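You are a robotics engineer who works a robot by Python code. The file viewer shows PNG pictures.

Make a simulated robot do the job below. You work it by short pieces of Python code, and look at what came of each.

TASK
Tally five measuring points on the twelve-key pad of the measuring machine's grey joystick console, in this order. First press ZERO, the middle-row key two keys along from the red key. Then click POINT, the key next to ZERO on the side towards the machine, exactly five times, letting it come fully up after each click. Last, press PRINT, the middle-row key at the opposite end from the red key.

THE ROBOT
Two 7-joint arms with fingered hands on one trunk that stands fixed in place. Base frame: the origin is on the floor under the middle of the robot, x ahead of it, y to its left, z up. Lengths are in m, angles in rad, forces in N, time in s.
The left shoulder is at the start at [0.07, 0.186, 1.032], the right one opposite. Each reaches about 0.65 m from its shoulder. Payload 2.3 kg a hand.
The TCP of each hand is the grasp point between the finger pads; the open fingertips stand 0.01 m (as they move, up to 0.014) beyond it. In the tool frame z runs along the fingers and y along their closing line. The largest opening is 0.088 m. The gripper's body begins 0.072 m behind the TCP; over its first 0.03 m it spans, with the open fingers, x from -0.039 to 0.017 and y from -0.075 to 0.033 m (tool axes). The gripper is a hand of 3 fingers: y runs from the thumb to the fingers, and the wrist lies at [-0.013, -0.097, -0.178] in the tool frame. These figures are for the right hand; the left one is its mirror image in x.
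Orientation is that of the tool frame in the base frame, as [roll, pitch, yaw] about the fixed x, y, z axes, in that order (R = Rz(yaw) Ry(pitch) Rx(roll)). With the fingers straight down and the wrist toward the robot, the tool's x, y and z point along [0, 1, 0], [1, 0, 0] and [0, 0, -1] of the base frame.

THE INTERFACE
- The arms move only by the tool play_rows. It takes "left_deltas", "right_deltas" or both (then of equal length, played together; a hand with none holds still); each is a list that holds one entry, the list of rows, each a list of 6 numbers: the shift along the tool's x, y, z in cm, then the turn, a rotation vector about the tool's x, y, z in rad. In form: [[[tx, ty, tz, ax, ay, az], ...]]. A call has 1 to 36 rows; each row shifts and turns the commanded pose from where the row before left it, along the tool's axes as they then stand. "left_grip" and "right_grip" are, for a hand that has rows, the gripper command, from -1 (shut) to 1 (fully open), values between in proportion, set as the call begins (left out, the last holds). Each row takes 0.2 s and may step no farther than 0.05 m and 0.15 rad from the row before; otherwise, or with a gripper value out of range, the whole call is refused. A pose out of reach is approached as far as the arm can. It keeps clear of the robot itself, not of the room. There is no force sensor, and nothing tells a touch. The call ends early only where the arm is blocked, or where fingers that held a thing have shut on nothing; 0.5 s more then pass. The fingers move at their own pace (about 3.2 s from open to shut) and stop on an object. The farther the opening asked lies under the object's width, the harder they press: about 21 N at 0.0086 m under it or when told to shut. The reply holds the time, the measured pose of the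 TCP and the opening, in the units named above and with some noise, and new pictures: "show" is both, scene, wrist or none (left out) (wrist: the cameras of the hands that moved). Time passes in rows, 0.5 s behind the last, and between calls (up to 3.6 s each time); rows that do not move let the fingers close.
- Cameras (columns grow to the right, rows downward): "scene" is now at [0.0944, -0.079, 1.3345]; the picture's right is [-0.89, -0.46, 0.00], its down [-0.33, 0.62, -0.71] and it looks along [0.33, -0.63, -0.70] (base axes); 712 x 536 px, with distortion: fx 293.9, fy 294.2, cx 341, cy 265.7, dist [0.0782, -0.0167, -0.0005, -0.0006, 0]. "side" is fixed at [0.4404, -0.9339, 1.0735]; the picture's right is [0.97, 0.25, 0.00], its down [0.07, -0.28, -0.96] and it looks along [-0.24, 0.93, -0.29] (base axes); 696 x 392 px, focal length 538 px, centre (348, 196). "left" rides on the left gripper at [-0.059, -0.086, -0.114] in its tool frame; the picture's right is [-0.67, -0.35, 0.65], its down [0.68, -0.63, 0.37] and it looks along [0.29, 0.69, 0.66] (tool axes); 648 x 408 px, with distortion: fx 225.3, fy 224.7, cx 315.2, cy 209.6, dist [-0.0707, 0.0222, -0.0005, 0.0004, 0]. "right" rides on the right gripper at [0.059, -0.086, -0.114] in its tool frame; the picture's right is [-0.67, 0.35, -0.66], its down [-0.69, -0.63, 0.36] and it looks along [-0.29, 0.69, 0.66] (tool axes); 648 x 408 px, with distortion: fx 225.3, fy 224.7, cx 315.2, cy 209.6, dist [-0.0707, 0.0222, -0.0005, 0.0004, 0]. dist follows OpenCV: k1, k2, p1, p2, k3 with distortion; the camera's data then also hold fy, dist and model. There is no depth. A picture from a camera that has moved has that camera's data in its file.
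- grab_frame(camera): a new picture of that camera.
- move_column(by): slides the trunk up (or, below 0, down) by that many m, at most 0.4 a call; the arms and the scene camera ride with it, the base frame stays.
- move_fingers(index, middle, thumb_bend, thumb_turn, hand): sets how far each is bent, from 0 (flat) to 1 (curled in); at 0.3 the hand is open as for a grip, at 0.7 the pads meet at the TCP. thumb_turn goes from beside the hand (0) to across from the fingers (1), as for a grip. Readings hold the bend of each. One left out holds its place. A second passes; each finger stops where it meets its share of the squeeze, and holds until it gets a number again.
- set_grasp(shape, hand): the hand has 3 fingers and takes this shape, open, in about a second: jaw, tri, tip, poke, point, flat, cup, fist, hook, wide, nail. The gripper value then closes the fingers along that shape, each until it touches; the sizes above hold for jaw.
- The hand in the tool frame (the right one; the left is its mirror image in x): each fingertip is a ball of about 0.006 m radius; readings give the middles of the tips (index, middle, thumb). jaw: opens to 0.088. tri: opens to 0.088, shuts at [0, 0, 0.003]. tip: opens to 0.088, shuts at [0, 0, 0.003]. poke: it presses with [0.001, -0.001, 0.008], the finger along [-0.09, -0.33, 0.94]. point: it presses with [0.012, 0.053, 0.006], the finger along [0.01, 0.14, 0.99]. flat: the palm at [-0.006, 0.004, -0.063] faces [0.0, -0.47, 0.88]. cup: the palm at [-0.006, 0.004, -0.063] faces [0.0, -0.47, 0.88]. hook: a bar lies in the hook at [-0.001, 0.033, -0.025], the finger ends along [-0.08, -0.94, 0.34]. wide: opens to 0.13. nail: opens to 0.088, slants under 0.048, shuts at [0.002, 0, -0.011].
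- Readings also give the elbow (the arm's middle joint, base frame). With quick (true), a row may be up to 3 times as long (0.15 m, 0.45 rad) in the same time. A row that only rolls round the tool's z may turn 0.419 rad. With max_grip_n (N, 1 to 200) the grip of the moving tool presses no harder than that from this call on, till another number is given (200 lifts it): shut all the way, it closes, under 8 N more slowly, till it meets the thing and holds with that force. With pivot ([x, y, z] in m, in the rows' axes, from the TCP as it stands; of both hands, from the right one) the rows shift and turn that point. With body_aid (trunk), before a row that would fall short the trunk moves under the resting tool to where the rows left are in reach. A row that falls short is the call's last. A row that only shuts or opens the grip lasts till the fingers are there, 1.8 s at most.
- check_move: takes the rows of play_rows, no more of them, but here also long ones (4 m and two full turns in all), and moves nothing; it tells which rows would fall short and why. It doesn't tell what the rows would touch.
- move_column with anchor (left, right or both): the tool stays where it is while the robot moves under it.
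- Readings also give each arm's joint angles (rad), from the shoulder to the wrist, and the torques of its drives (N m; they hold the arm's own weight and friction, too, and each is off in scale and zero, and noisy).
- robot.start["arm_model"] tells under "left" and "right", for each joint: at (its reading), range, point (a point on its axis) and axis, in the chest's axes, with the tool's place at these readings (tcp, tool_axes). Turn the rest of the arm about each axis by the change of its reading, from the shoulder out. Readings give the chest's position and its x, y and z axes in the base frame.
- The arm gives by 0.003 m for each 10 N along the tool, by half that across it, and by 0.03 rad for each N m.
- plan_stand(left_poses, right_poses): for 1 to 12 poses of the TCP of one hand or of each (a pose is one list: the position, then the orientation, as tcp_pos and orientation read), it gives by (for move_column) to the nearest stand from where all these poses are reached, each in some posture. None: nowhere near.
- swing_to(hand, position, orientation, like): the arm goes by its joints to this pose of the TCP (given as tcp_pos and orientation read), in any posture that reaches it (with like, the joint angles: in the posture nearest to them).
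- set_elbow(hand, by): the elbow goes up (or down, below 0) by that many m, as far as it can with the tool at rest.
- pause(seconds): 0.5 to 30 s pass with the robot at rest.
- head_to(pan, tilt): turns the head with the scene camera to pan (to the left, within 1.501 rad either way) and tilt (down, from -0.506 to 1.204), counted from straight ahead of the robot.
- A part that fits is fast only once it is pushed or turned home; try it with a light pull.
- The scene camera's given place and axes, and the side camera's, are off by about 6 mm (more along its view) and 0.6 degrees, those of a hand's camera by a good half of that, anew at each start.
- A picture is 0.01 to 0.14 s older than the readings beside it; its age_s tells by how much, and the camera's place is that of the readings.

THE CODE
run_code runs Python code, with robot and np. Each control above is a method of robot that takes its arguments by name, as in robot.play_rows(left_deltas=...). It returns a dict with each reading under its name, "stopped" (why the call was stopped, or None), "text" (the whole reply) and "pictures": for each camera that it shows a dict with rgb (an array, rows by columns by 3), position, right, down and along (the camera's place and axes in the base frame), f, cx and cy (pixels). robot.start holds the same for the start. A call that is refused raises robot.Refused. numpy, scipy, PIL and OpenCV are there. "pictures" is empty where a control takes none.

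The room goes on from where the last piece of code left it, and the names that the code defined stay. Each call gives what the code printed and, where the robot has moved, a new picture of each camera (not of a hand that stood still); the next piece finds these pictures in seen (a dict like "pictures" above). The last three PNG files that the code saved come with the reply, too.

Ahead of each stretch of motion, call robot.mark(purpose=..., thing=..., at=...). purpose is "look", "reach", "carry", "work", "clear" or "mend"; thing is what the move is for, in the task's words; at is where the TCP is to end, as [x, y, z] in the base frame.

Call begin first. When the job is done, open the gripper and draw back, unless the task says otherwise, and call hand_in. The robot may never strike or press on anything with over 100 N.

Request:
begin()

```text
The code runs in /workdir/runs/start0.
time_s: 0.0
left_tcp_pos: [0.3664, -0.0579, 0.9926]
left_orientation: [3.141, -0.004, 1.57]
left_grip_width: 0.0876
left_shape: jaw
left_bend: [0.3, 0.3, 0.3, 0.97]
left_fingertips: [[-0.005, 0.0494, 0.002], [0.0098, 0.0506, 0.0033], [-0.0001, -0.0497, 0.0007]]
left_joint angles: [2.36, 0.01, 1.396, 1.655, 1.698, 1.388, -1.522]
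left_joint torques: [5.19, 1.94, 1.99, -2.08, -0.35, -0.1, 0.04]
left_elbow: [0.233, 0.1665, 1.1903]
right_tcp_pos: [0.306, -0.3357, 0.9509]
right_orientation: [-3.14, -0.003, 1.571]
right_grip_width: 0.0877
right_shape: jaw
right_bend: [0.3, 0.3, 0.3, 0.97]
right_fingertips: [[0.0051, 0.0488, 0.002], [-0.0093, 0.05, 0.0025], [-0.0001, -0.0503, 0.0007]]
right_joint angles: [2.852, -0.106, -1.033, 2.25, -1.881, 0.864, 1.29]
right_joint torques: [4.0, -1.34, -0.26, -1.59, 0.41, 0.11, 0.02]
right_elbow: [0.1466, -0.1814, 1.2492]
trunk travel left (down, up): [-0.59, 0.25]
chest position: [0.0027, -0.0026, 1.032]
chest axes: [[1.0, 0.0002, -0.0036], [-0.0002, 1.0, 0.002], [0.0036, -0.002, 1.0]]
head pan, tilt: [-1.093, 0.777]
at 0 s; pictures: scene, right, left, side
```

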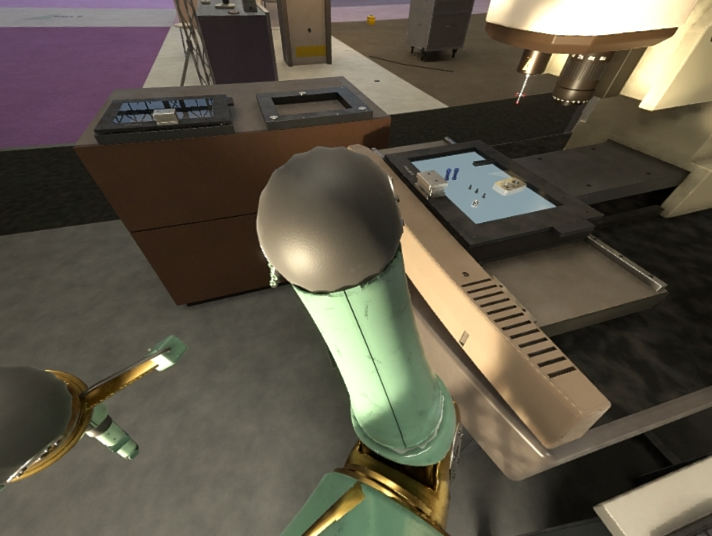

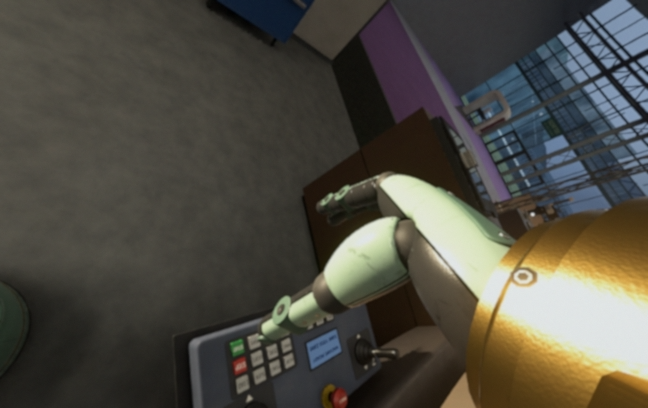

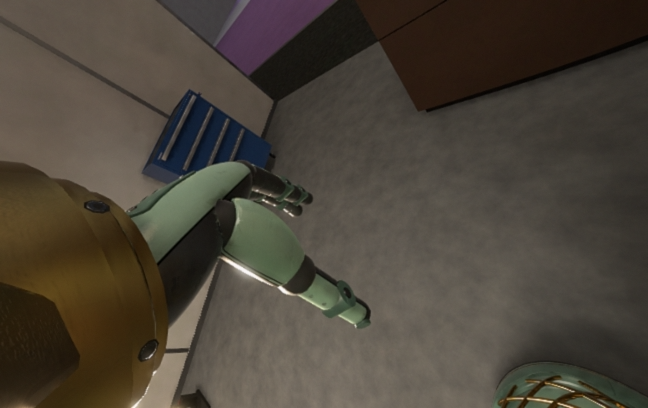

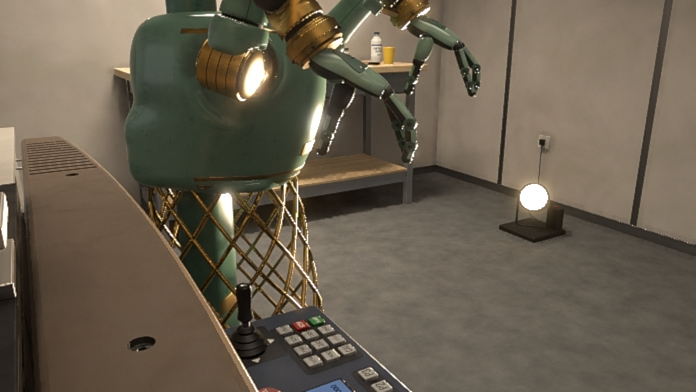

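```python
import cv2
from PIL import Image
print(robot.start.keys())
P=robot.start['pictures']
for k,v in P.items():
    print(k,{a:(b if a!='rgb' else b.shape) for a,b in v.items()})
def crop(img,box,s,name):
    x0,y0,x1,y1=box
    im=cv2.resize(np.ascontiguousarray(img[y0:y1,x0:x1]),None,fx=s,fy=s,interpolation=cv2.INTER_CUBIC)
    Image.fromarray(im).save(name)
crop(P['side']['rgb'],(220,272,420,392),6,'a.png')
crop(P['right']['rgb'],(170,290,410,408),5,'b.png')
print(robot.start['arm_model'])
```

```text
dict_keys(['stopped', 'text', 'time_s', 'left_tcp_pos', 'left_orientation', 'left_grip_width', 'left_shape', 'left_bend', 'left_fingertips', 'left_joint angles', 'left_joint torques', 'left_elbow', 'right_tcp_pos', 'right_orientation', 'right_grip_width', 'right_shape', 'right_bend', 'right_fingertips', 'right_joint angles', 'right_joint torques', 'right_elbow', 'trunk travel left (down, up)', 'chest position', 'chest axes', 'head pan, tilt', 'pictures', 'arm_model'])
scene {'position': array([ 0.0944, -0.079 ,  1.3345]), 'right': array([-0.8876, -0.4605,  0.0022]), 'down': array([-0.3253,  0.6235, -0.711 ]), 'along': array([ 0.326 , -0.6318, -0.7032]), 'f': 293.9, 'cx': 341.0, 'cy': 265.7, 'fy': 294.2, 'dist': array([ 0.0782, -0.0167, -0.0005, -0.0006,  0.    ]), 'model': 'radial', 'age_s': 0.047, 'rgb': (536, 712, 3)}
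right {'position': array([ 0.2228, -0.2769,  1.0619]), 'right': array([ 0.3494, -0.6701,  0.655 ]), 'down': array([-0.6296, -0.6856, -0.3656]), 'along': array([ 0.6939, -0.2847, -0.6614]), 'f': 225.3, 'cx': 315.2, 'cy': 209.6, 'fy': 224.7, 'dist': array([-0.0707,  0.0222, -0.0005,  0.0004,  0.    ]), 'model': 'radial', 'age_s': 0.029, 'rgb': (408, 648, 3)}
left {'position': array([ 0.2817, -0.1181,  1.1052]), 'right': array([-0.3473, -0.6685, -0.6577]), 'down': array([-0.6304,  0.6856, -0.364 ]), 'along': array([ 0.6943,  0.2883, -0.6595]), 'f': 225.3, 'cx': 315.2, 'cy': 209.6, 'fy': 224.7, 'dist': array([-0.0707,  0.0222, -0.0005,  0.0004,  0.    ]), 'model': 'radial', 'age_s': 0.041, 'rgb': (408, 648, 3)}
side {'position': array([ 0.4404, -0.9339,  1.0735]), 'right': array([0.9691, 0.2467, 0.    ]), 'down': array([ 0.0713, -0.28  , -0.9574]), 'along': array([-0.2362,  0.9278, -0.2889]), 'f': 538.5, 'cx': 348.0, 'cy': 196.0, 'age_s': 0.029, 'rgb': (392, 696, 3)}
{'left': {'at': [2.36003, 0.01082, 1.39609, 1.65387, 1.69873, 1.38771, -1.52175], 'range': [[-1.15192, 2.96706], [-0.40143, 2.56563], [-2.56563, 2.56563], [0.03491, 2.51327], [-2.86234, 2.86234], [-2.00713, 2.00713], [-3.00197, 3.00197]], 'point': [[0.0663, 0.1343, -0.0003], [0.0663, 0.188, -0.0004], [0.1145, 0.1889, 0.0485], [0.2299, 0.1682, 0.1599], [0.2512, 0.1001, 0.1645], [0.2616, -0.041, 0.1399], [0.295, -0.0411, 0.0962]], 'axis': [[0.0, -1.0, 0.002], [-0.7123, 0.0014, 0.7019], [-0.7018, -0.0122, -0.7122], [0.7001, 0.1724, -0.6929], [-0.0726, 0.9826, 0.1711], [0.7938, -0.0469, 0.6064], [-0.6069, 0.0021, 0.7947]], 'slides': [False, False, False, False, False, False, False], 'tcp': [0.3596, -0.0541, -0.0372], 'tool_axes': [[-0.0004, 1.0, -0.0029], [1.0, 0.0005, 0.0064], [0.0064, -0.0029, -1.0]]}, 'right': {'at':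 [2.85239, -0.10629, -1.03358, 2.2499, -1.88112, 0.86429, 1.28945], 'range': [[-1.15192, 2.96706], [-0.40143, 2.56563], [-2.56563, 2.56563], [0.03491, 2.51327], [-2.86234, 2.86234], [-2.00713, 2.00713], [-3.00197, 3.00197]], 'point': [[0.0663, -0.1301, 0.0002], [0.0663, -0.1838, 0.0003], [0.0856, -0.1764, 0.0658], [0.1423, -0.1788, 0.2173], [0.1701, -0.2388, 0.1902], [0.2026, -0.344, 0.098], [0.2359, -0.3441, 0.0543]], 'axis': [[0.0, -1.0, 0.002], [0.9595, -0.0006, -0.2817], [0.2801, 0.108, 0.9539], [0.8091, 0.5082, -0.2952], [0.2261, -0.7327, -0.6419], [0.7636, -0.2759, 0.5838], [0.6068, -0.0024, -0.7948]], 'slides': [False, False, False, False, False, False, False], 'tcp': [0.3005, -0.3318, -0.0792], 'tool_axes': [[0.0, 1.0, -0.0031], [1.0, 0.0, 0.0063], [0.0063, -0.0031, -1.0]]}}
at 0 s; pictures: a.png, b.png
```

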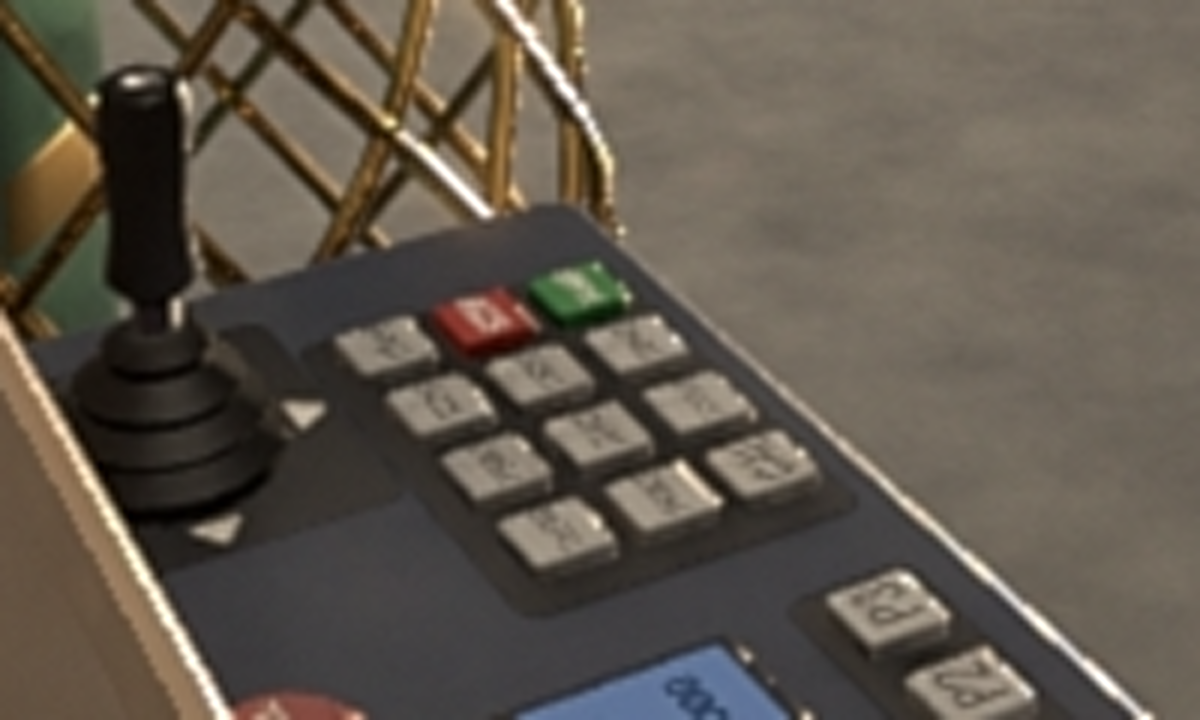

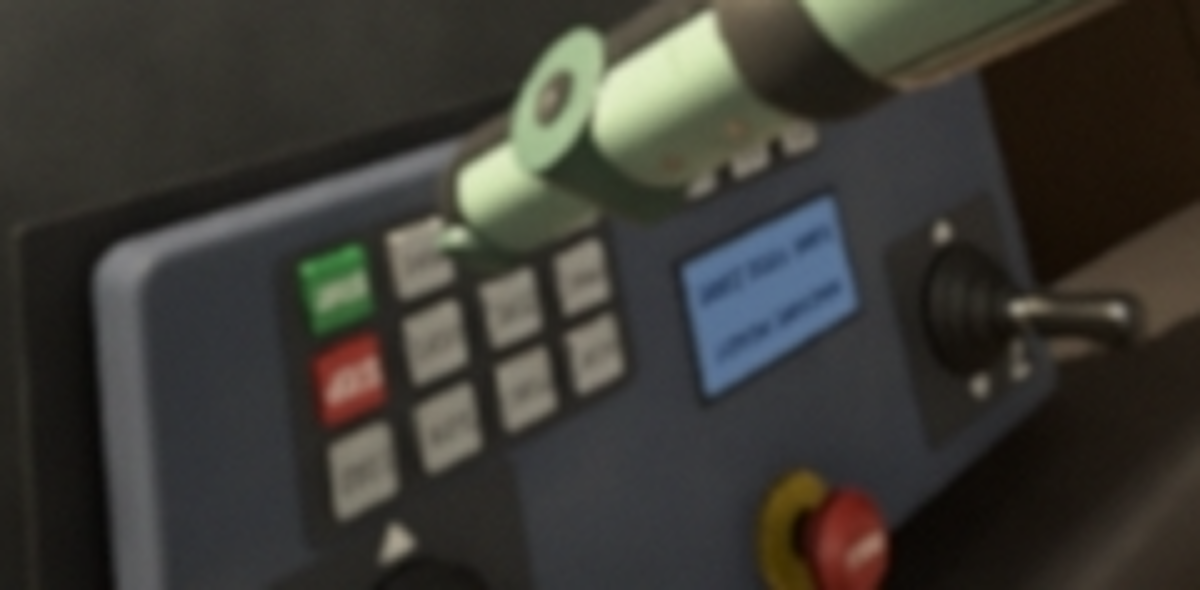

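```python
from scipy.spatial.transform import Rotation as Rot
from scipy.optimize import least_squares
def camR(c): 
    R=np.array([c['right'],c['down'],c['along']]); u,_,vt=np.linalg.svd(R); return u@vt
def K(c): return np.array([[c['f'],0,c['cx']],[0,c.get('fy',c['f']),c['cy']],[0,0,1.]])
def ray(c,p):
    d=np.array(c.get('dist',np.zeros(5)),float)
    q=cv2.undistortPointsIter(np.array([[p]],float),K(c),d,None,None,(3,100,1e-9))[0,0]
    r=camR(c).T@np.array([q[0],q[1],1]); return r/np.linalg.norm(r)
def proj(c,X):
    X=np.atleast_2d(X); Xc=(camR(c)@(X-c['position']).T).T
    p,_=cv2.projectPoints(Xc,np.zeros(3),np.zeros(3),K(c),np.array(c.get('dist',np.zeros(5)),float)); return p[:,0]
def tri(obs):
    A=np.zeros((3,3));b=np.zeros(3)
    for c,p in obs:
        r=ray(c,p);M=np.eye(3)-np.outer(r,r);A+=M;b+=M@c['position']
    X=np.linalg.solve(A,b)
    return X,[np.linalg.norm(np.cross(X-c['position'],ray(c,p))) for c,p in obs]
def unc(p,o,s): return ((p[0]+.5)/s-.5+o[0],(p[1]+.5)/s-.5+o[1])
S={(0,0):(578,288),(0,1):(483,315),(0,2):(385,341),(1,0):(637,338),(1,1):(540,369),(1,2):(440,401),(2,0):(697,398),(2,1):(598,431),(2,2):(496,464),(3,0):(762,461),(3,1):(663,495),(3,2):(556,529)}
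Rr={(0,0):(338,288),(0,1):(350,378),(0,2):(364,470),(1,1):(436,342),(1,2):(450,427),(2,1):(513,307),(2,2):(527,388),(3,1):(583,275),(3,2):(597,353)}
S={k:unc(v,(220,272),6) for k,v in S.items()};Rr={k:unc(v,(170,290),5) for k,v in Rr.items()}
for k in Rr:
    X,e=tri([(P['side'],S[k]),(P['right'],Rr[k])]);print(k,X.round(4),np.round(e,4))
g=robot.grab_frame(camera='side'); print(g.keys(), g['pictures'].keys())
def avg(cam,n=8):
    fs=[robot.grab_frame(camera=cam)['pictures'][cam] for i in range(n)]
    c=dict(fs[0]); c['rgb']=np.mean([f['rgb'] for f in fs],0).round().astype(np.uint8)
    for k in ['position','right','down','along']: c[k]=np.mean([f[k] for f in fs],0)
    return c
print(g['text'])
crop(P['side']['rgb'],(0,0,696,392),2,'a.png')
crop(P['right']['rgb'],(0,0,648,408),2,'b.png')
crop(P['scene']['rgb'],(0,0,712,536),2,'c.png')
```

```text
(0, 0) [ 0.2684 -0.4063  0.7575] [0.0005 0.0005]
(0, 1) [ 0.2539 -0.4207  0.7576] [0.0003 0.0003]
(0, 2) [ 0.2397 -0.435   0.7582] [0.0003 0.0003]
(1, 1) [ 0.2704 -0.4371  0.7581] [0. 0.]
(1, 2) [ 0.2563 -0.4516  0.7579] [0.0001 0.0001]
(2, 1) [ 0.2869 -0.4538  0.7578] [0.0003 0.0003]
(2, 2) [ 0.2726 -0.4681  0.7578] [0.0002 0.0002]
(3, 1) [ 0.3036 -0.4702  0.7579] [0.0002 0.0002]
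(3, 2) [ 0.2889 -0.4845  0.7581] [0.0002 0.0002]
dict_keys(['stopped', 'text', 'taken', 'pictures']) dict_keys(['side'])
taken
at 0 s; pictures: a.png, b.png, c.png
```

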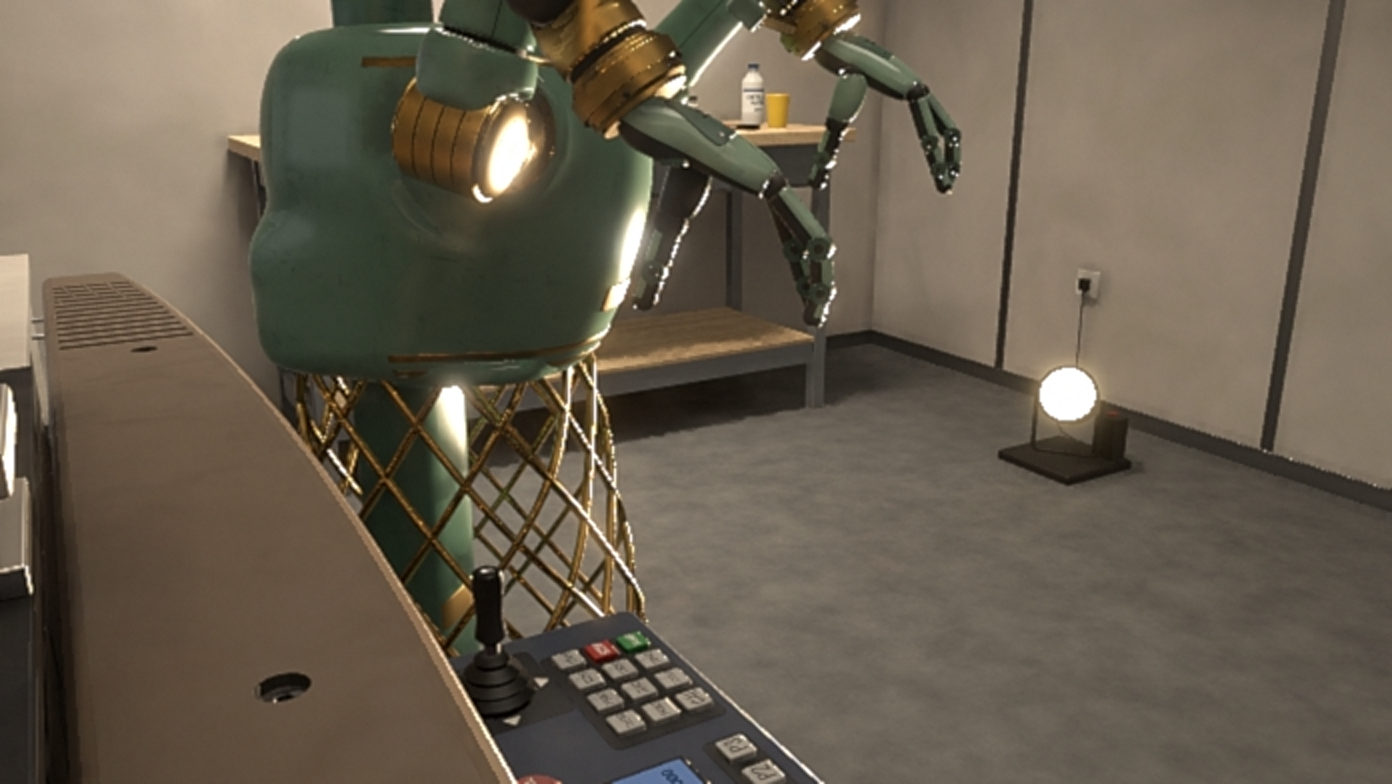

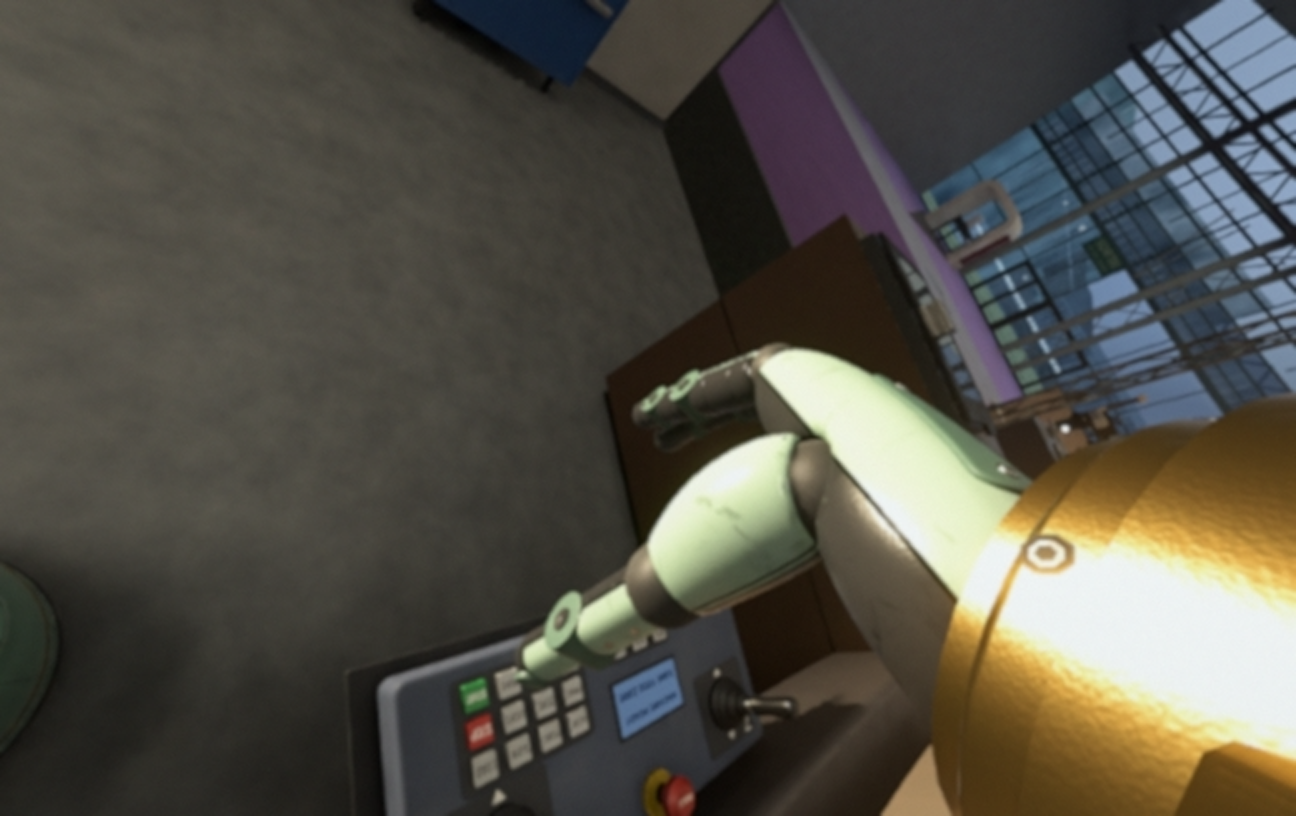

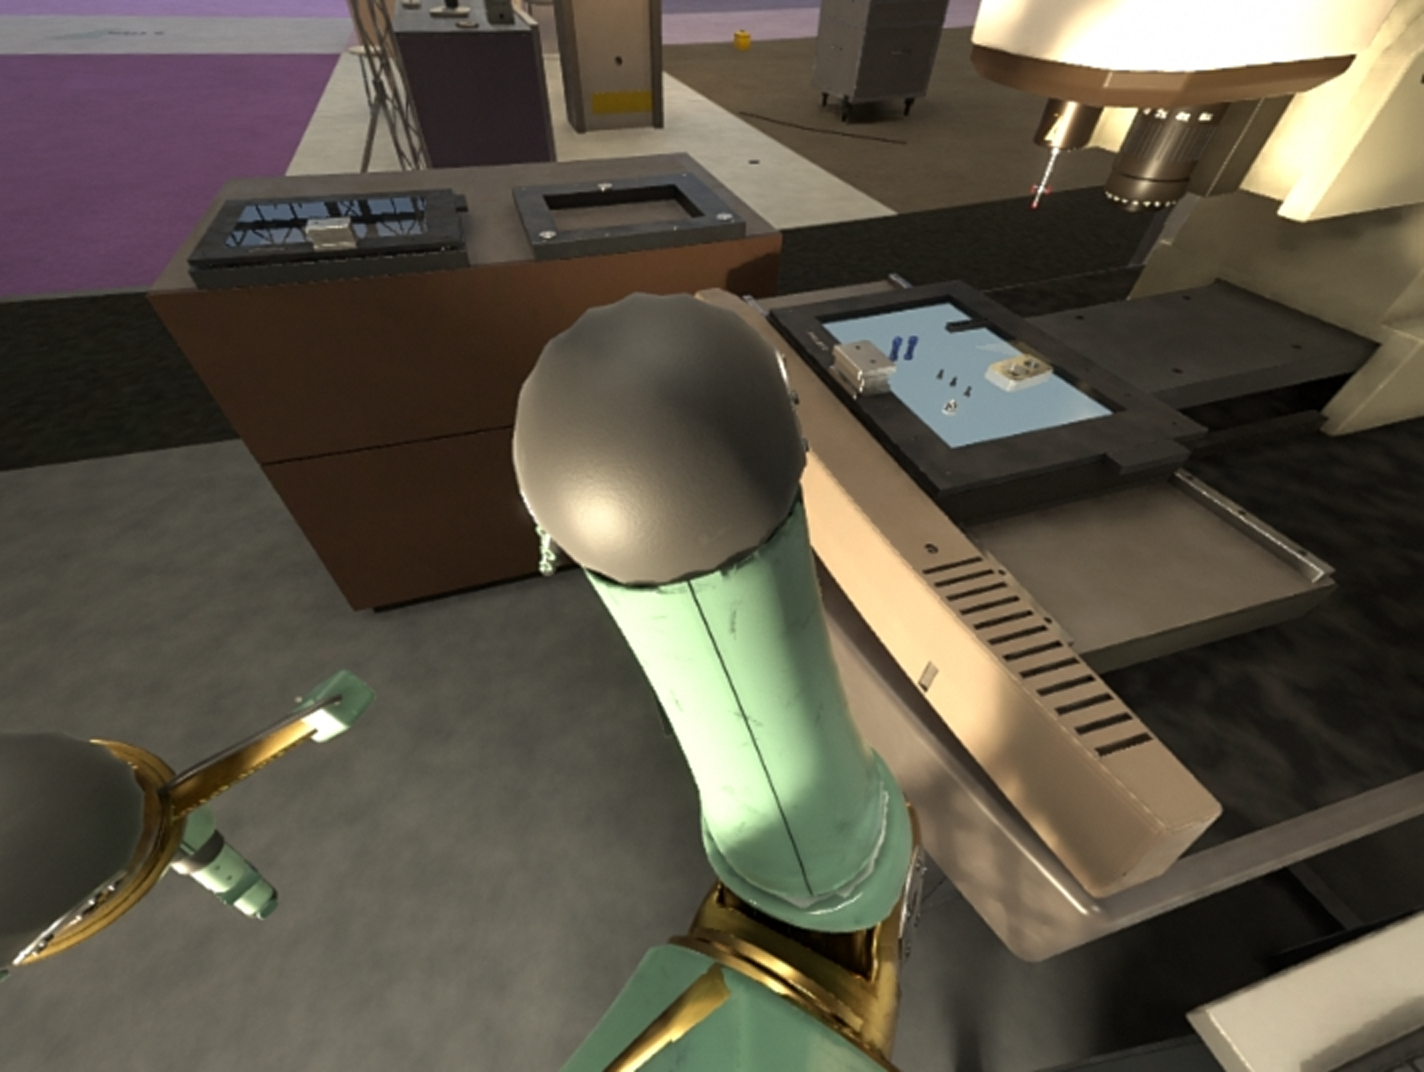

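```python
def onz(c,p,z):
    r=ray(c,p); return c['position']+r*(z-c['position'][2])/r[2]
sd,sc,rc=P['side'],P['scene'],P['right']
Z0=np.array([0.2869,-0.4538,0.7579]); U=np.array([.7071,-.7071,0]);V=np.array([-.7071,-.7071,0])
def uv(X): d=X-Z0; return np.round([d@U,d@V,d[2]],4)
X,e=tri([(sd,(72,174.3)),(sc,(465.3,274))]);print('bolt',X,e,uv(X));zt=X[2]
for p in [(60,137),(96,166),(130,200),(175,255),(215,325),(255,390),(142,343),(22,140),(40,390)]:
    Y=onz(sd,p,zt);print(p,Y.round(3),uv(Y))
J=onz(sd,(248,349),0.753);print('joy',J,uv(J))
for z in [0.80,0.82,0.83,0.84]: print(z,proj(sd,[J[0],J[1],z]))
J2=onz(rc,(363,352),0.753);print('joy2',J2,uv(J2))
E=onz(rc,(329,396),0.753);print('estop',E,uv(E))
for p in [(306,342),(336,329),(341,351),(311,370)]:
    Y=onz(rc,p,0.753);print('lcd',uv(Y))
A=avg('side',12);B=avg('right',12)
crop(A['rgb'],(220,272,420,392),6,'a.png')
crop(B['rgb'],(170,290,410,408),5,'b.png')
# check of fingertips in side camera
st=robot.start
def pose(r,h='right'): return np.array(r[h+'_tcp_pos']),Rot.from_euler('xyz',r[h+'_orientation']).as_matrix()
s=5;o=(300,40)
im=cv2.resize(np.ascontiguousarray(A['rgb'][40:180,300:500]),None,fx=s,fy=s,interpolation=cv2.INTER_CUBIC)
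for h in ['left','right']:
    p,R=pose(st,h)
    for t in st[h+'_fingertips']:
        X=p+R@np.array(t);q=proj(sd,X)[0];rad=0.006*sd['f']/((X-sd['position'])@sd['along'])
        cv2.circle(im,(int((q[0]-o[0]+.5)*s),int((q[1]-o[1]+.5)*s)),int(rad*s),(255,0,0),1)
Image.fromarray(im).save('c.png')
```

```text
bolt [ 0.06418436 -0.51654835  0.94429781] [np.float64(0.0015069741209022582), np.float64(0.0015069741209021517)] [-0.1131  0.2019  0.1864]
(60, 137) [-0.095 -0.354  0.944] [-0.3408  0.1991  0.1864]
(96, 166) [ 0.06  -0.48   0.944] [-0.1421  0.1789  0.1864]
(130, 200) [ 0.166 -0.573  0.944] [-0.0007  0.1699  0.1864]
(175, 255) [ 0.263 -0.666  0.944] [0.1331 0.1664 0.1864]
(215, 325) [ 0.326 -0.735  0.944] [0.2262 0.1708 0.1864]
(255, 390) [ 0.363 -0.774  0.944] [0.2805 0.1724 0.1864]
(142, 343) [ 0.302 -0.756  0.944] [0.2248 0.2028 0.1864]
(22, 140) [-0.126 -0.383  0.944] [-0.3422  0.2419  0.1864]
(40, 390) [ 0.284 -0.794  0.944] [0.2389 0.2423 0.1864]
joy [ 0.21419143 -0.47541453  0.753     ] [-0.0361  0.0667 -0.0049]
0.8 [[245.56610161 309.28627069]]
0.82 [[244.49408388 291.79424142]]
0.83 [[243.94961514 282.91018761]]
0.84 [[243.39938717 273.93216083]]
joy2 [ 0.36933502 -0.6353649   0.753     ] [ 0.1867  0.0701 -0.0049]
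estop [ 0.27922221 -0.58072741  0.753     ] [ 0.0843  0.0952 -0.0049]
lcd [ 0.0624  0.0094 -0.0049]
lcd [ 0.132   0.0117 -0.0049]
lcd [ 0.1315  0.0478 -0.0049]
lcd [ 0.061   0.0487 -0.0049]
at 0 s; pictures: a.png, b.png, c.png
```

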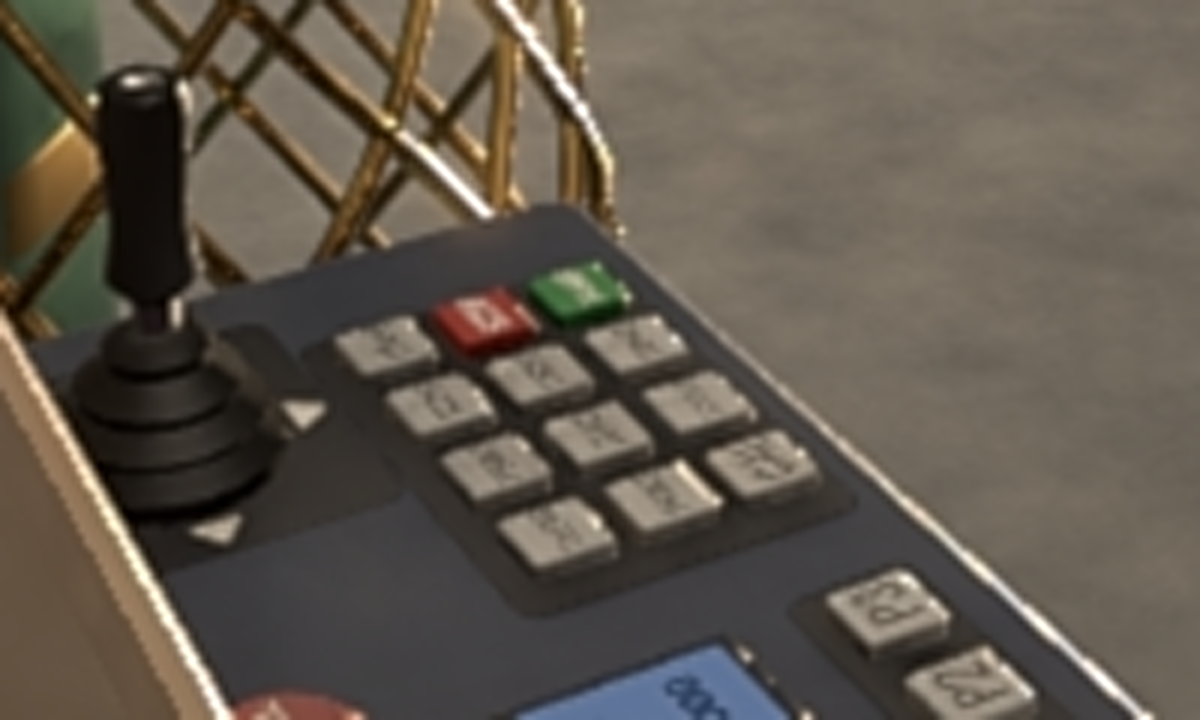

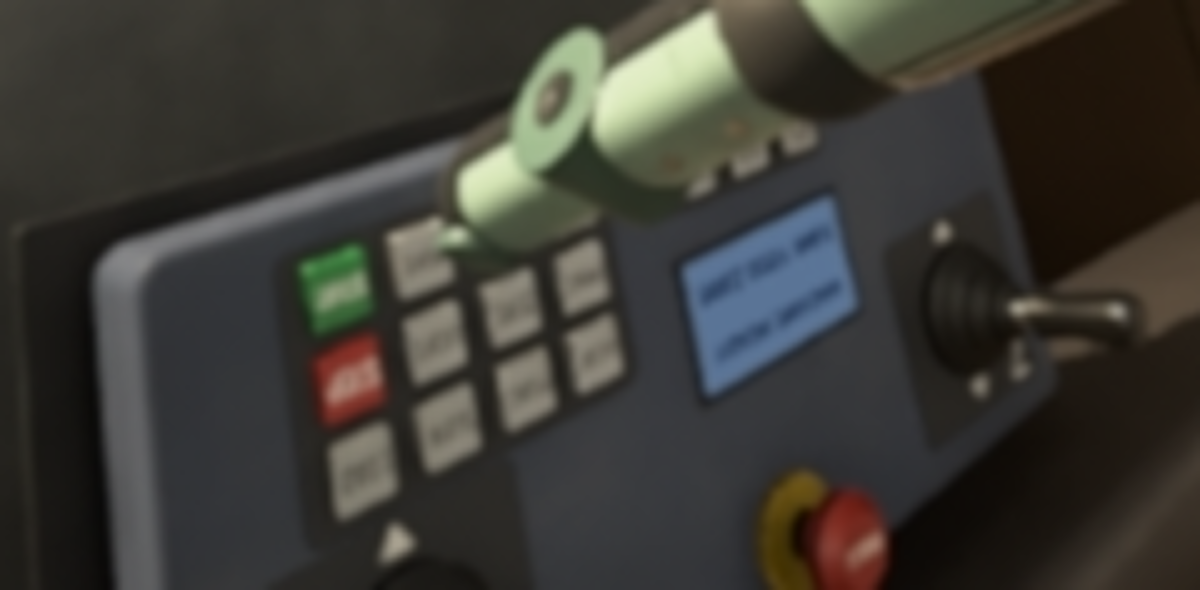

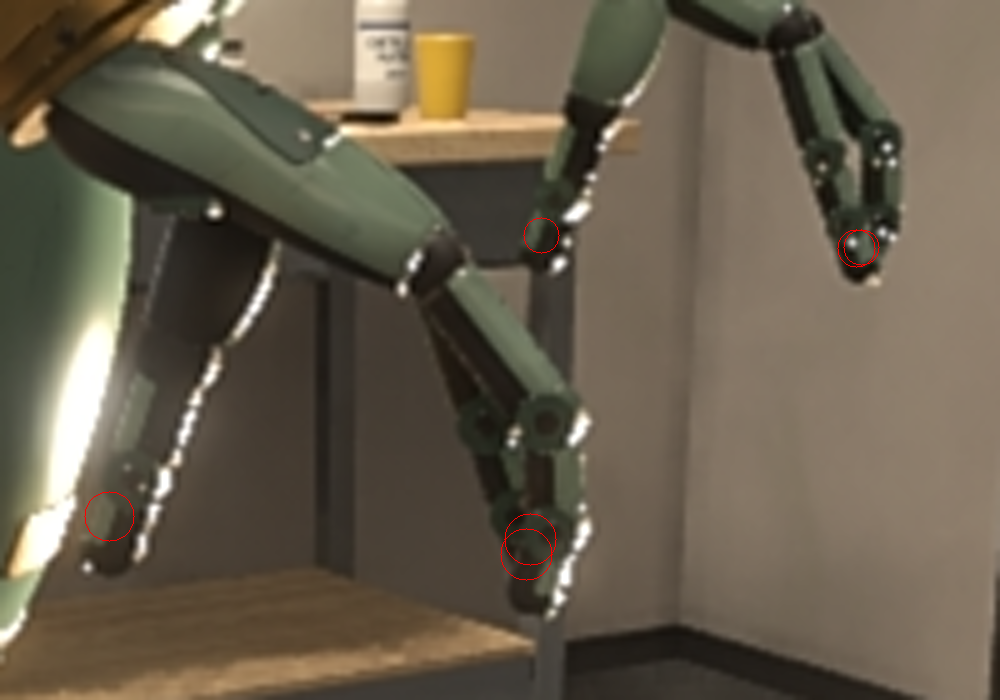

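```python
def Rdown(az):
    y=np.array([np.cos(az),np.sin(az),0]);z=np.array([0,0,-1.]);return np.c_[np.cross(y,z),y,z]
def rows_from(p,R,poses):
    out=[]
    for q,Q in poses:
        out.append([float(a) for a in np.r_[100*R.T@(q-p),Rot.from_matrix(R.T@Q).as_rotvec()]]);p,R=q,Q
    return out
def path(p,R,q,Q,n):
    rv=Rot.from_matrix(R.T@Q).as_rotvec();out=[]
    for i in range(1,n+1):
        t=i/n;s=t*t*(3-2*t)
        out.append((p+s*(q-p),R@Rot.from_rotvec(s*rv).as_matrix()))
    return out
p,R=pose(st)
for az in [-60,-75,-90]:
    Q=Rdown(np.radians(az))
    ps=path(p,R,Z0+[0,0,0.05],Q,16)+[(Z0+[0,0,0.02],Q),(Z0+[0,0,-0.005],Q),(Z0+0.02*V+[0,0,-0.005],Q),(Z0+0.023*U+[0,0,-0.005],Q)]
    r=robot.check_move(right_deltas=[rows_from(p,R,ps)]);print(az,r)
am=st['arm_model']['right']
def fk(q,rd=st):
    T=np.eye(4);pts=[]
    for i in range(7):
        a=np.array(am['axis'][i]);a=a/np.linalg.norm(a);pt=np.array(am['point'][i])
        pts.append((T@np.r_[pt,1])[:3])
        Ri=Rot.from_rotvec(a*(q[i]-am['at'][i])).as_matrix();Ti=np.eye(4);Ti[:3,:3]=Ri;Ti[:3,3]=pt-Ri@pt;T=T@Ti
    C=np.array(rd['chest axes']).T;c=np.array(rd['chest position'])
    return c+C@(T@np.r_[am['tcp'],1])[:3],C@T[:3,:3]@np.array(am['tool_axes']).T,np.array([c+C@x for x in pts])
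for az in [-60,-75,-90]:
    q=np.array(am['at']);Q=Rdown(np.radians(az))
    for pp,RR in path(p,R,Z0+[0,0,0.0],Q,16):
        q0=q.copy()
        f=lambda q:np.r_[fk(q)[0]-pp,0.2*Rot.from_matrix(fk(q)[1].T@RR).as_rotvec(),0.002*(q-q0)]
        q=least_squares(f,q,bounds=np.array(am['range']).T).x
    print(az,q.round(2),'elbow',fk(q)[2][3].round(3),uv(fk(q)[2][3]),'wrist',uv(fk(q)[2][5]))
```

```text
-60 {'stopped': None, 'text': 'every row is in reach\nright fingertips at the last pose, as now bent (base frame): [[0.332, -0.509, 0.751], [0.321, -0.517, 0.75], [0.279, -0.426, 0.751]]', 'every row is in reach': '', 'right fingertips at the last pose, as now bent (base frame)': [[0.332, -0.509, 0.751], [0.321, -0.517, 0.75], [0.279, -0.426, 0.751]], 'pictures': {}}
-75 {'stopped': None, 'text': 'every row is in reach\nright fingertips at the last pose, as now bent (base frame): [[0.321, -0.516, 0.751], [0.308, -0.52, 0.75], [0.291, -0.421, 0.751]]', 'every row is in reach': '', 'right fingertips at the last pose, as now bent (base frame)': [[0.321, -0.516, 0.751], [0.308, -0.52, 0.75], [0.291, -0.421, 0.751]], 'pictures': {}}
-90 {'stopped': None, 'text': 'every row is in reach\nright fingertips at the last pose, as now bent (base frame): [[0.309, -0.518, 0.75], [0.295, -0.519, 0.749], [0.304, -0.419, 0.751]]', 'every row is in reach': '', 'right fingertips at the last pose, as now bent (base frame)': [[0.309, -0.518, 0.75], [0.295, -0.519, 0.749], [0.304, -0.419, 0.751]], 'pictures': {}}
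-60 [ 2.01  0.27 -0.79  2.07 -0.43  0.61  1.05] elbow [ 0.272 -0.263  1.11 ] [-0.1461 -0.1244  0.3518] wrist [-0.0968 -0.0127  0.1778]
-75 [ 1.96  0.15 -0.78  2.04 -0.34  0.41  1.32] elbow [ 0.282 -0.236  1.103] [-0.1573 -0.1506  0.3446] wrist [-0.0902 -0.0373  0.1778]
-90 [ 1.95  0.09 -0.75  1.96 -0.33  0.16  1.57] elbow [ 0.285 -0.223  1.101] [-0.164  -0.1618  0.3426] wrist [-0.0774 -0.0594  0.1778]
at 0 s; pictures: scene, side
```

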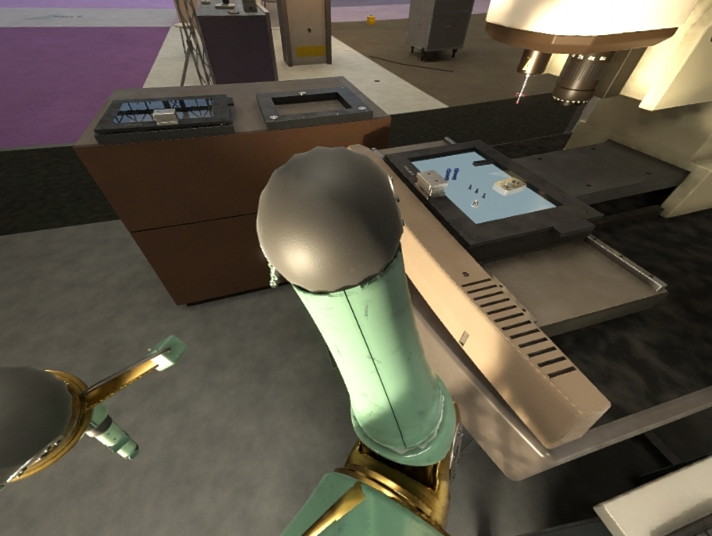

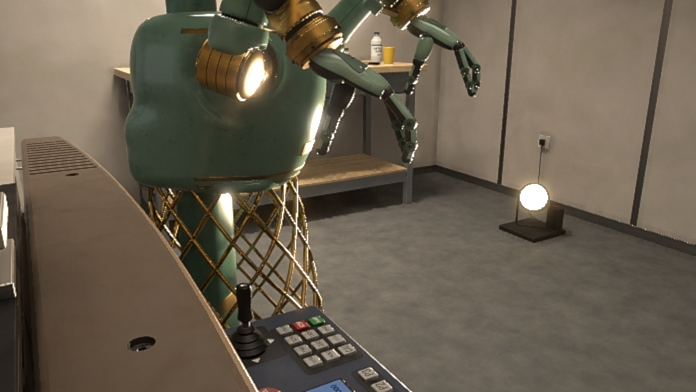

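```python
Q=Rdown(np.radians(-72))
H=Z0+[0,0,0.045]
robot.mark(purpose='reach',thing='ZERO key',at=[float(a) for a in H])
r=robot.set_grasp(shape='poke',hand='right');print(r['text'])
log=[]
def snap(r,n=4):
    d={'r':r,'side':avg('side',n),'right':avg('right',n),'scene':avg('scene',n)};log.append(d);return d
d=snap(r)
p,R=pose(r)
rows=rows_from(p,R,path(p,R,H,Q,14))
r=robot.play_rows(right_deltas=[rows]);print(r['text'])
d=snap(r)
crop(d['side']['rgb'],(220,242,420,392),6,'a.png')
crop(d['right']['rgb'],(180,150,480,400),4,'b.png')
```

```text
time_s: 1.6
left_tcp_pos: [0.3665, -0.058, 0.9925]
left_orientation: [-3.141, -0.004, 1.57]
left_grip_width: 0.0876
left_shape: jaw
left_bend: [0.3, 0.3, 0.3, 0.97]
left_fingertips: [[-0.005, 0.0494, 0.002], [0.0098, 0.0506, 0.0033], [-0.0001, -0.0497, 0.0007]]
left_joint angles: [2.36, 0.009, 1.396, 1.651, 1.7, 1.388, -1.524]
left_joint torques: [5.06, 1.88, 1.92, -2.17, -0.38, -0.09, 0.03]
left_elbow: [0.2336, 0.1648, 1.1913]
right_tcp_pos: [0.3057, -0.3356, 0.9511]
right_orientation: [-3.139, -0.003, 1.571]
right_grip_width: 0.0
right_shape: poke
right_bend: [0.64, 0.91, 1.0, 0.93]
right_fingertips: [[0.0009, 0.0079, 0.0042], [-0.0072, -0.0033, -0.0372], [0.01, 0.0018, -0.0328]]
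right_joint angles: [2.852, -0.106, -1.035, 2.25, -1.883, 0.866, 1.292]
right_joint torques: [3.76, -1.21, -0.17, -1.67, 0.36, 0.07, 0.02]
right_elbow: [0.1466, -0.1814, 1.2492]
trunk travel left (down, up): [-0.59, 0.25]
chest position: [0.0026, -0.0026, 1.032]
chest axes: [[1.0, 0.0, -0.0035], [0.0, 1.0, 0.002], [0.0035, -0.002, 1.0]]
head pan, tilt: [-1.093, 0.777]
time_s: 5.4
left_tcp_pos: [0.3666, -0.0581, 0.9925]
left_orientation: [-3.141, -0.004, 1.57]
left_grip_width: 0.0876
left_shape: jaw
left_bend: [0.3, 0.3, 0.3, 0.97]
left_fingertips: [[-0.005, 0.0494, 0.002], [0.0098, 0.0506, 0.0033], [-0.0001, -0.0497, 0.0007]]
left_joint angles: [2.361, 0.012, 1.396, 1.656, 1.7, 1.389, -1.52]
left_joint torques: [5.31, 2.27, 2.0, -2.02, -0.36, -0.09, 0.04]
left_elbow: [0.2339, 0.1673, 1.1917]
right_tcp_pos: [0.2879, -0.4526, 0.8015]
right_orientation: [3.139, -0.003, 0.313]
right_grip_width: 0.0
right_shape: poke
right_bend: [0.71, 0.93, 1.0, 1.0]
right_fingertips: [[0.0022, -0.0016, 0.0019], [-0.0066, -0.0026, -0.0392], [0.0055, -0.0028, -0.0347]]
right_joint angles: [2.14, 0.094, -0.885, 2.15, -0.562, 0.421, 1.384]
right_joint torques: [5.48, -1.59, -1.02, -0.46, 0.29, 0.09, -0.01]
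right_elbow: [0.2667, -0.2264, 1.1418]
right joints allow a turn about the tool's z of: [2.618, -6.283]
trunk travel left (down, up): [-0.59, 0.25]
chest position: [0.0041, -0.0031, 1.032]
chest axes: [[1.0, 0.0, -0.0042], [0.0, 1.0, 0.0025], [0.0042, -0.0025, 1.0]]
head pan, tilt: [-1.093, 0.777]
at 5 s; pictures: scene, right, side, a.png, b.png
```

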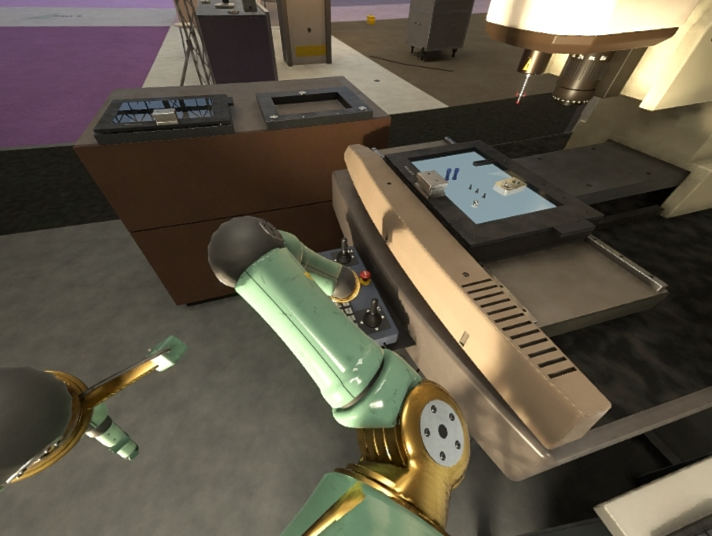

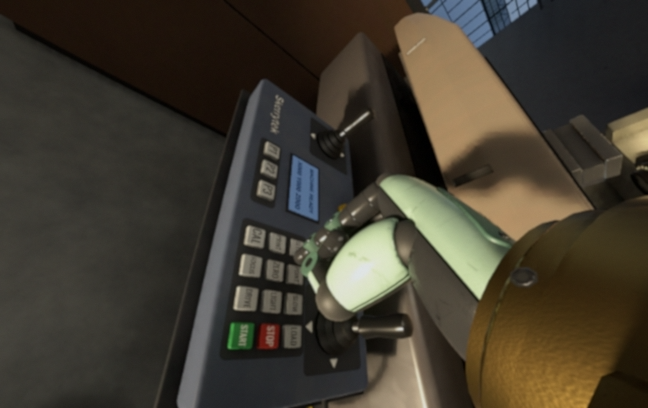

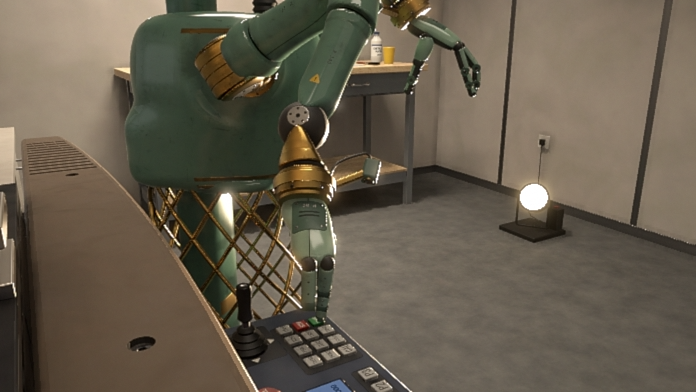

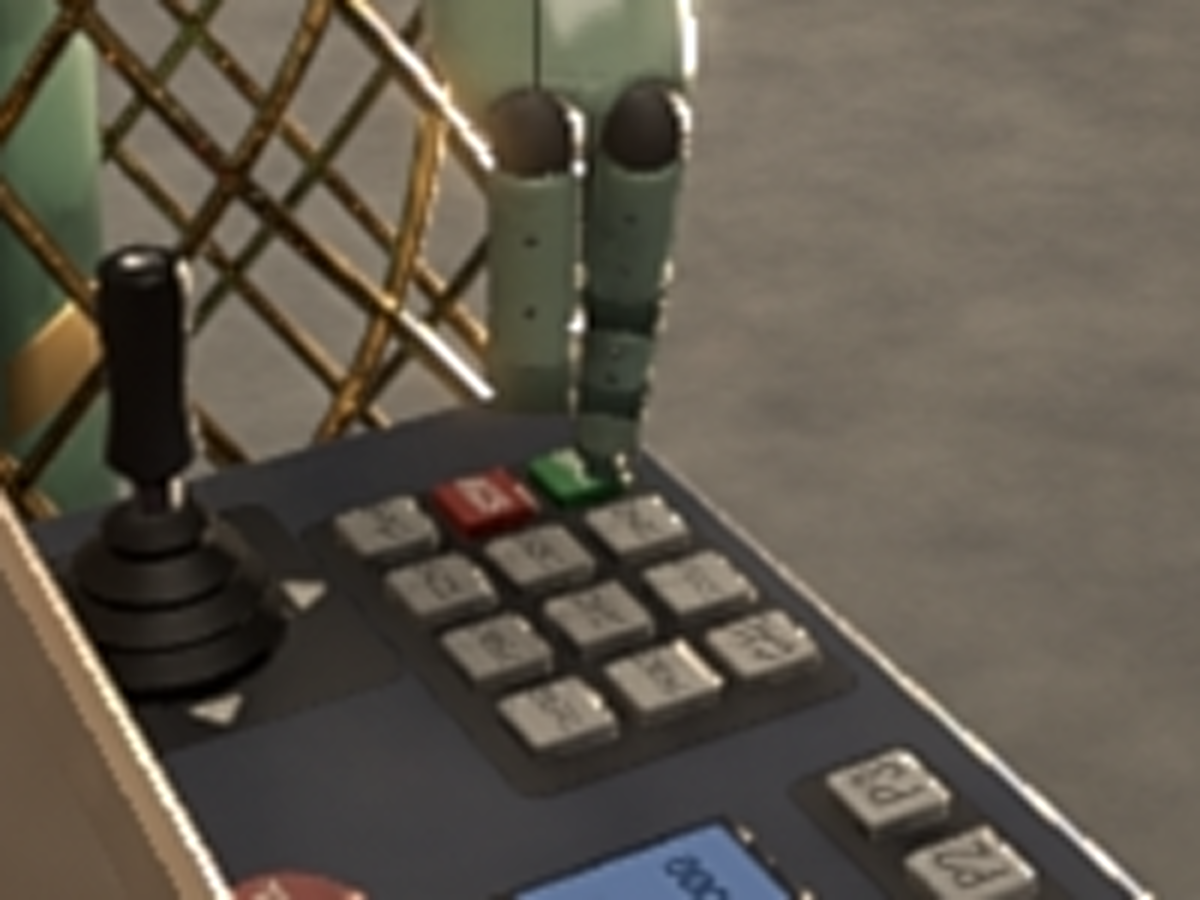

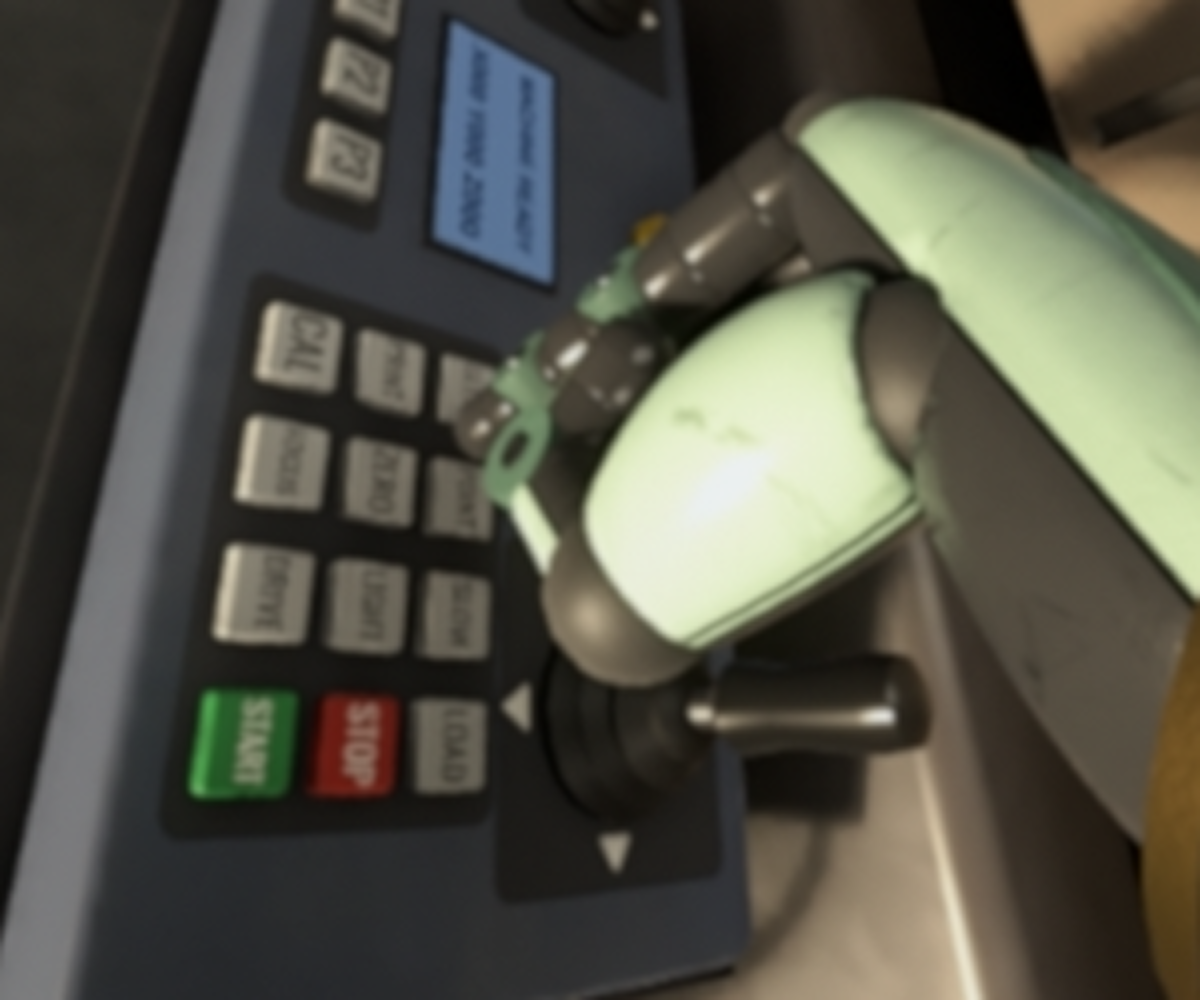

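```python
def view(c,box,s,pts=(),circ=(),gamma=1.0):
    x0,y0,x1,y1=box
    im=cv2.resize(np.ascontiguousarray(c['rgb'][y0:y1,x0:x1]),None,fx=s,fy=s,interpolation=cv2.INTER_CUBIC)
    im=(255*(im/255.)**gamma).astype(np.uint8)
    for X in pts:
        q=proj(c,X)[0];cv2.drawMarker(im,(int((q[0]-x0+.5)*s),int((q[1]-y0+.5)*s)),(0,255,255),cv2.MARKER_CROSS,10,1)
    for X in circ:
        dd=X-c['position'];dd/=np.linalg.norm(dd);a=np.cross(dd,[0,0,1]);a/=np.linalg.norm(a);b=np.cross(dd,a)
        q=proj(c,np.array([X+0.006*(a*np.cos(t)+b*np.sin(t)) for t in np.linspace(0,2*np.pi,40)]))
        cv2.polylines(im,[((q-[x0,y0]+.5)*s).astype(np.int32)],True,(255,0,0),1)
    return im
def tip(r,i=0,h='right'):
    p,R=pose(r,h);return p+R@np.array(r[h+'_fingertips'][i])
keys0=[Z0+(i-2)*0.0233*U+(j-1)*0.0203*V for i in range(4) for j in range(3)]
Image.fromarray(view(d['side'],(270,290,365,375),12,keys0,[tip(r)],0.7)).save('a.png')
Image.fromarray(view(d['right'],(220,215,340,360),8,keys0,[tip(r)],0.8)).save('b.png')
Image.fromarray(view(B,(220,180,360,400),5,keys0,[tip(st,i) for i in range(3)],0.8)).save('c.png')
print(tip(r))
```

```text
[ 0.28950739 -0.45040326  0.79960247]
at 5 s; pictures: a.png, b.png, c.png
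```

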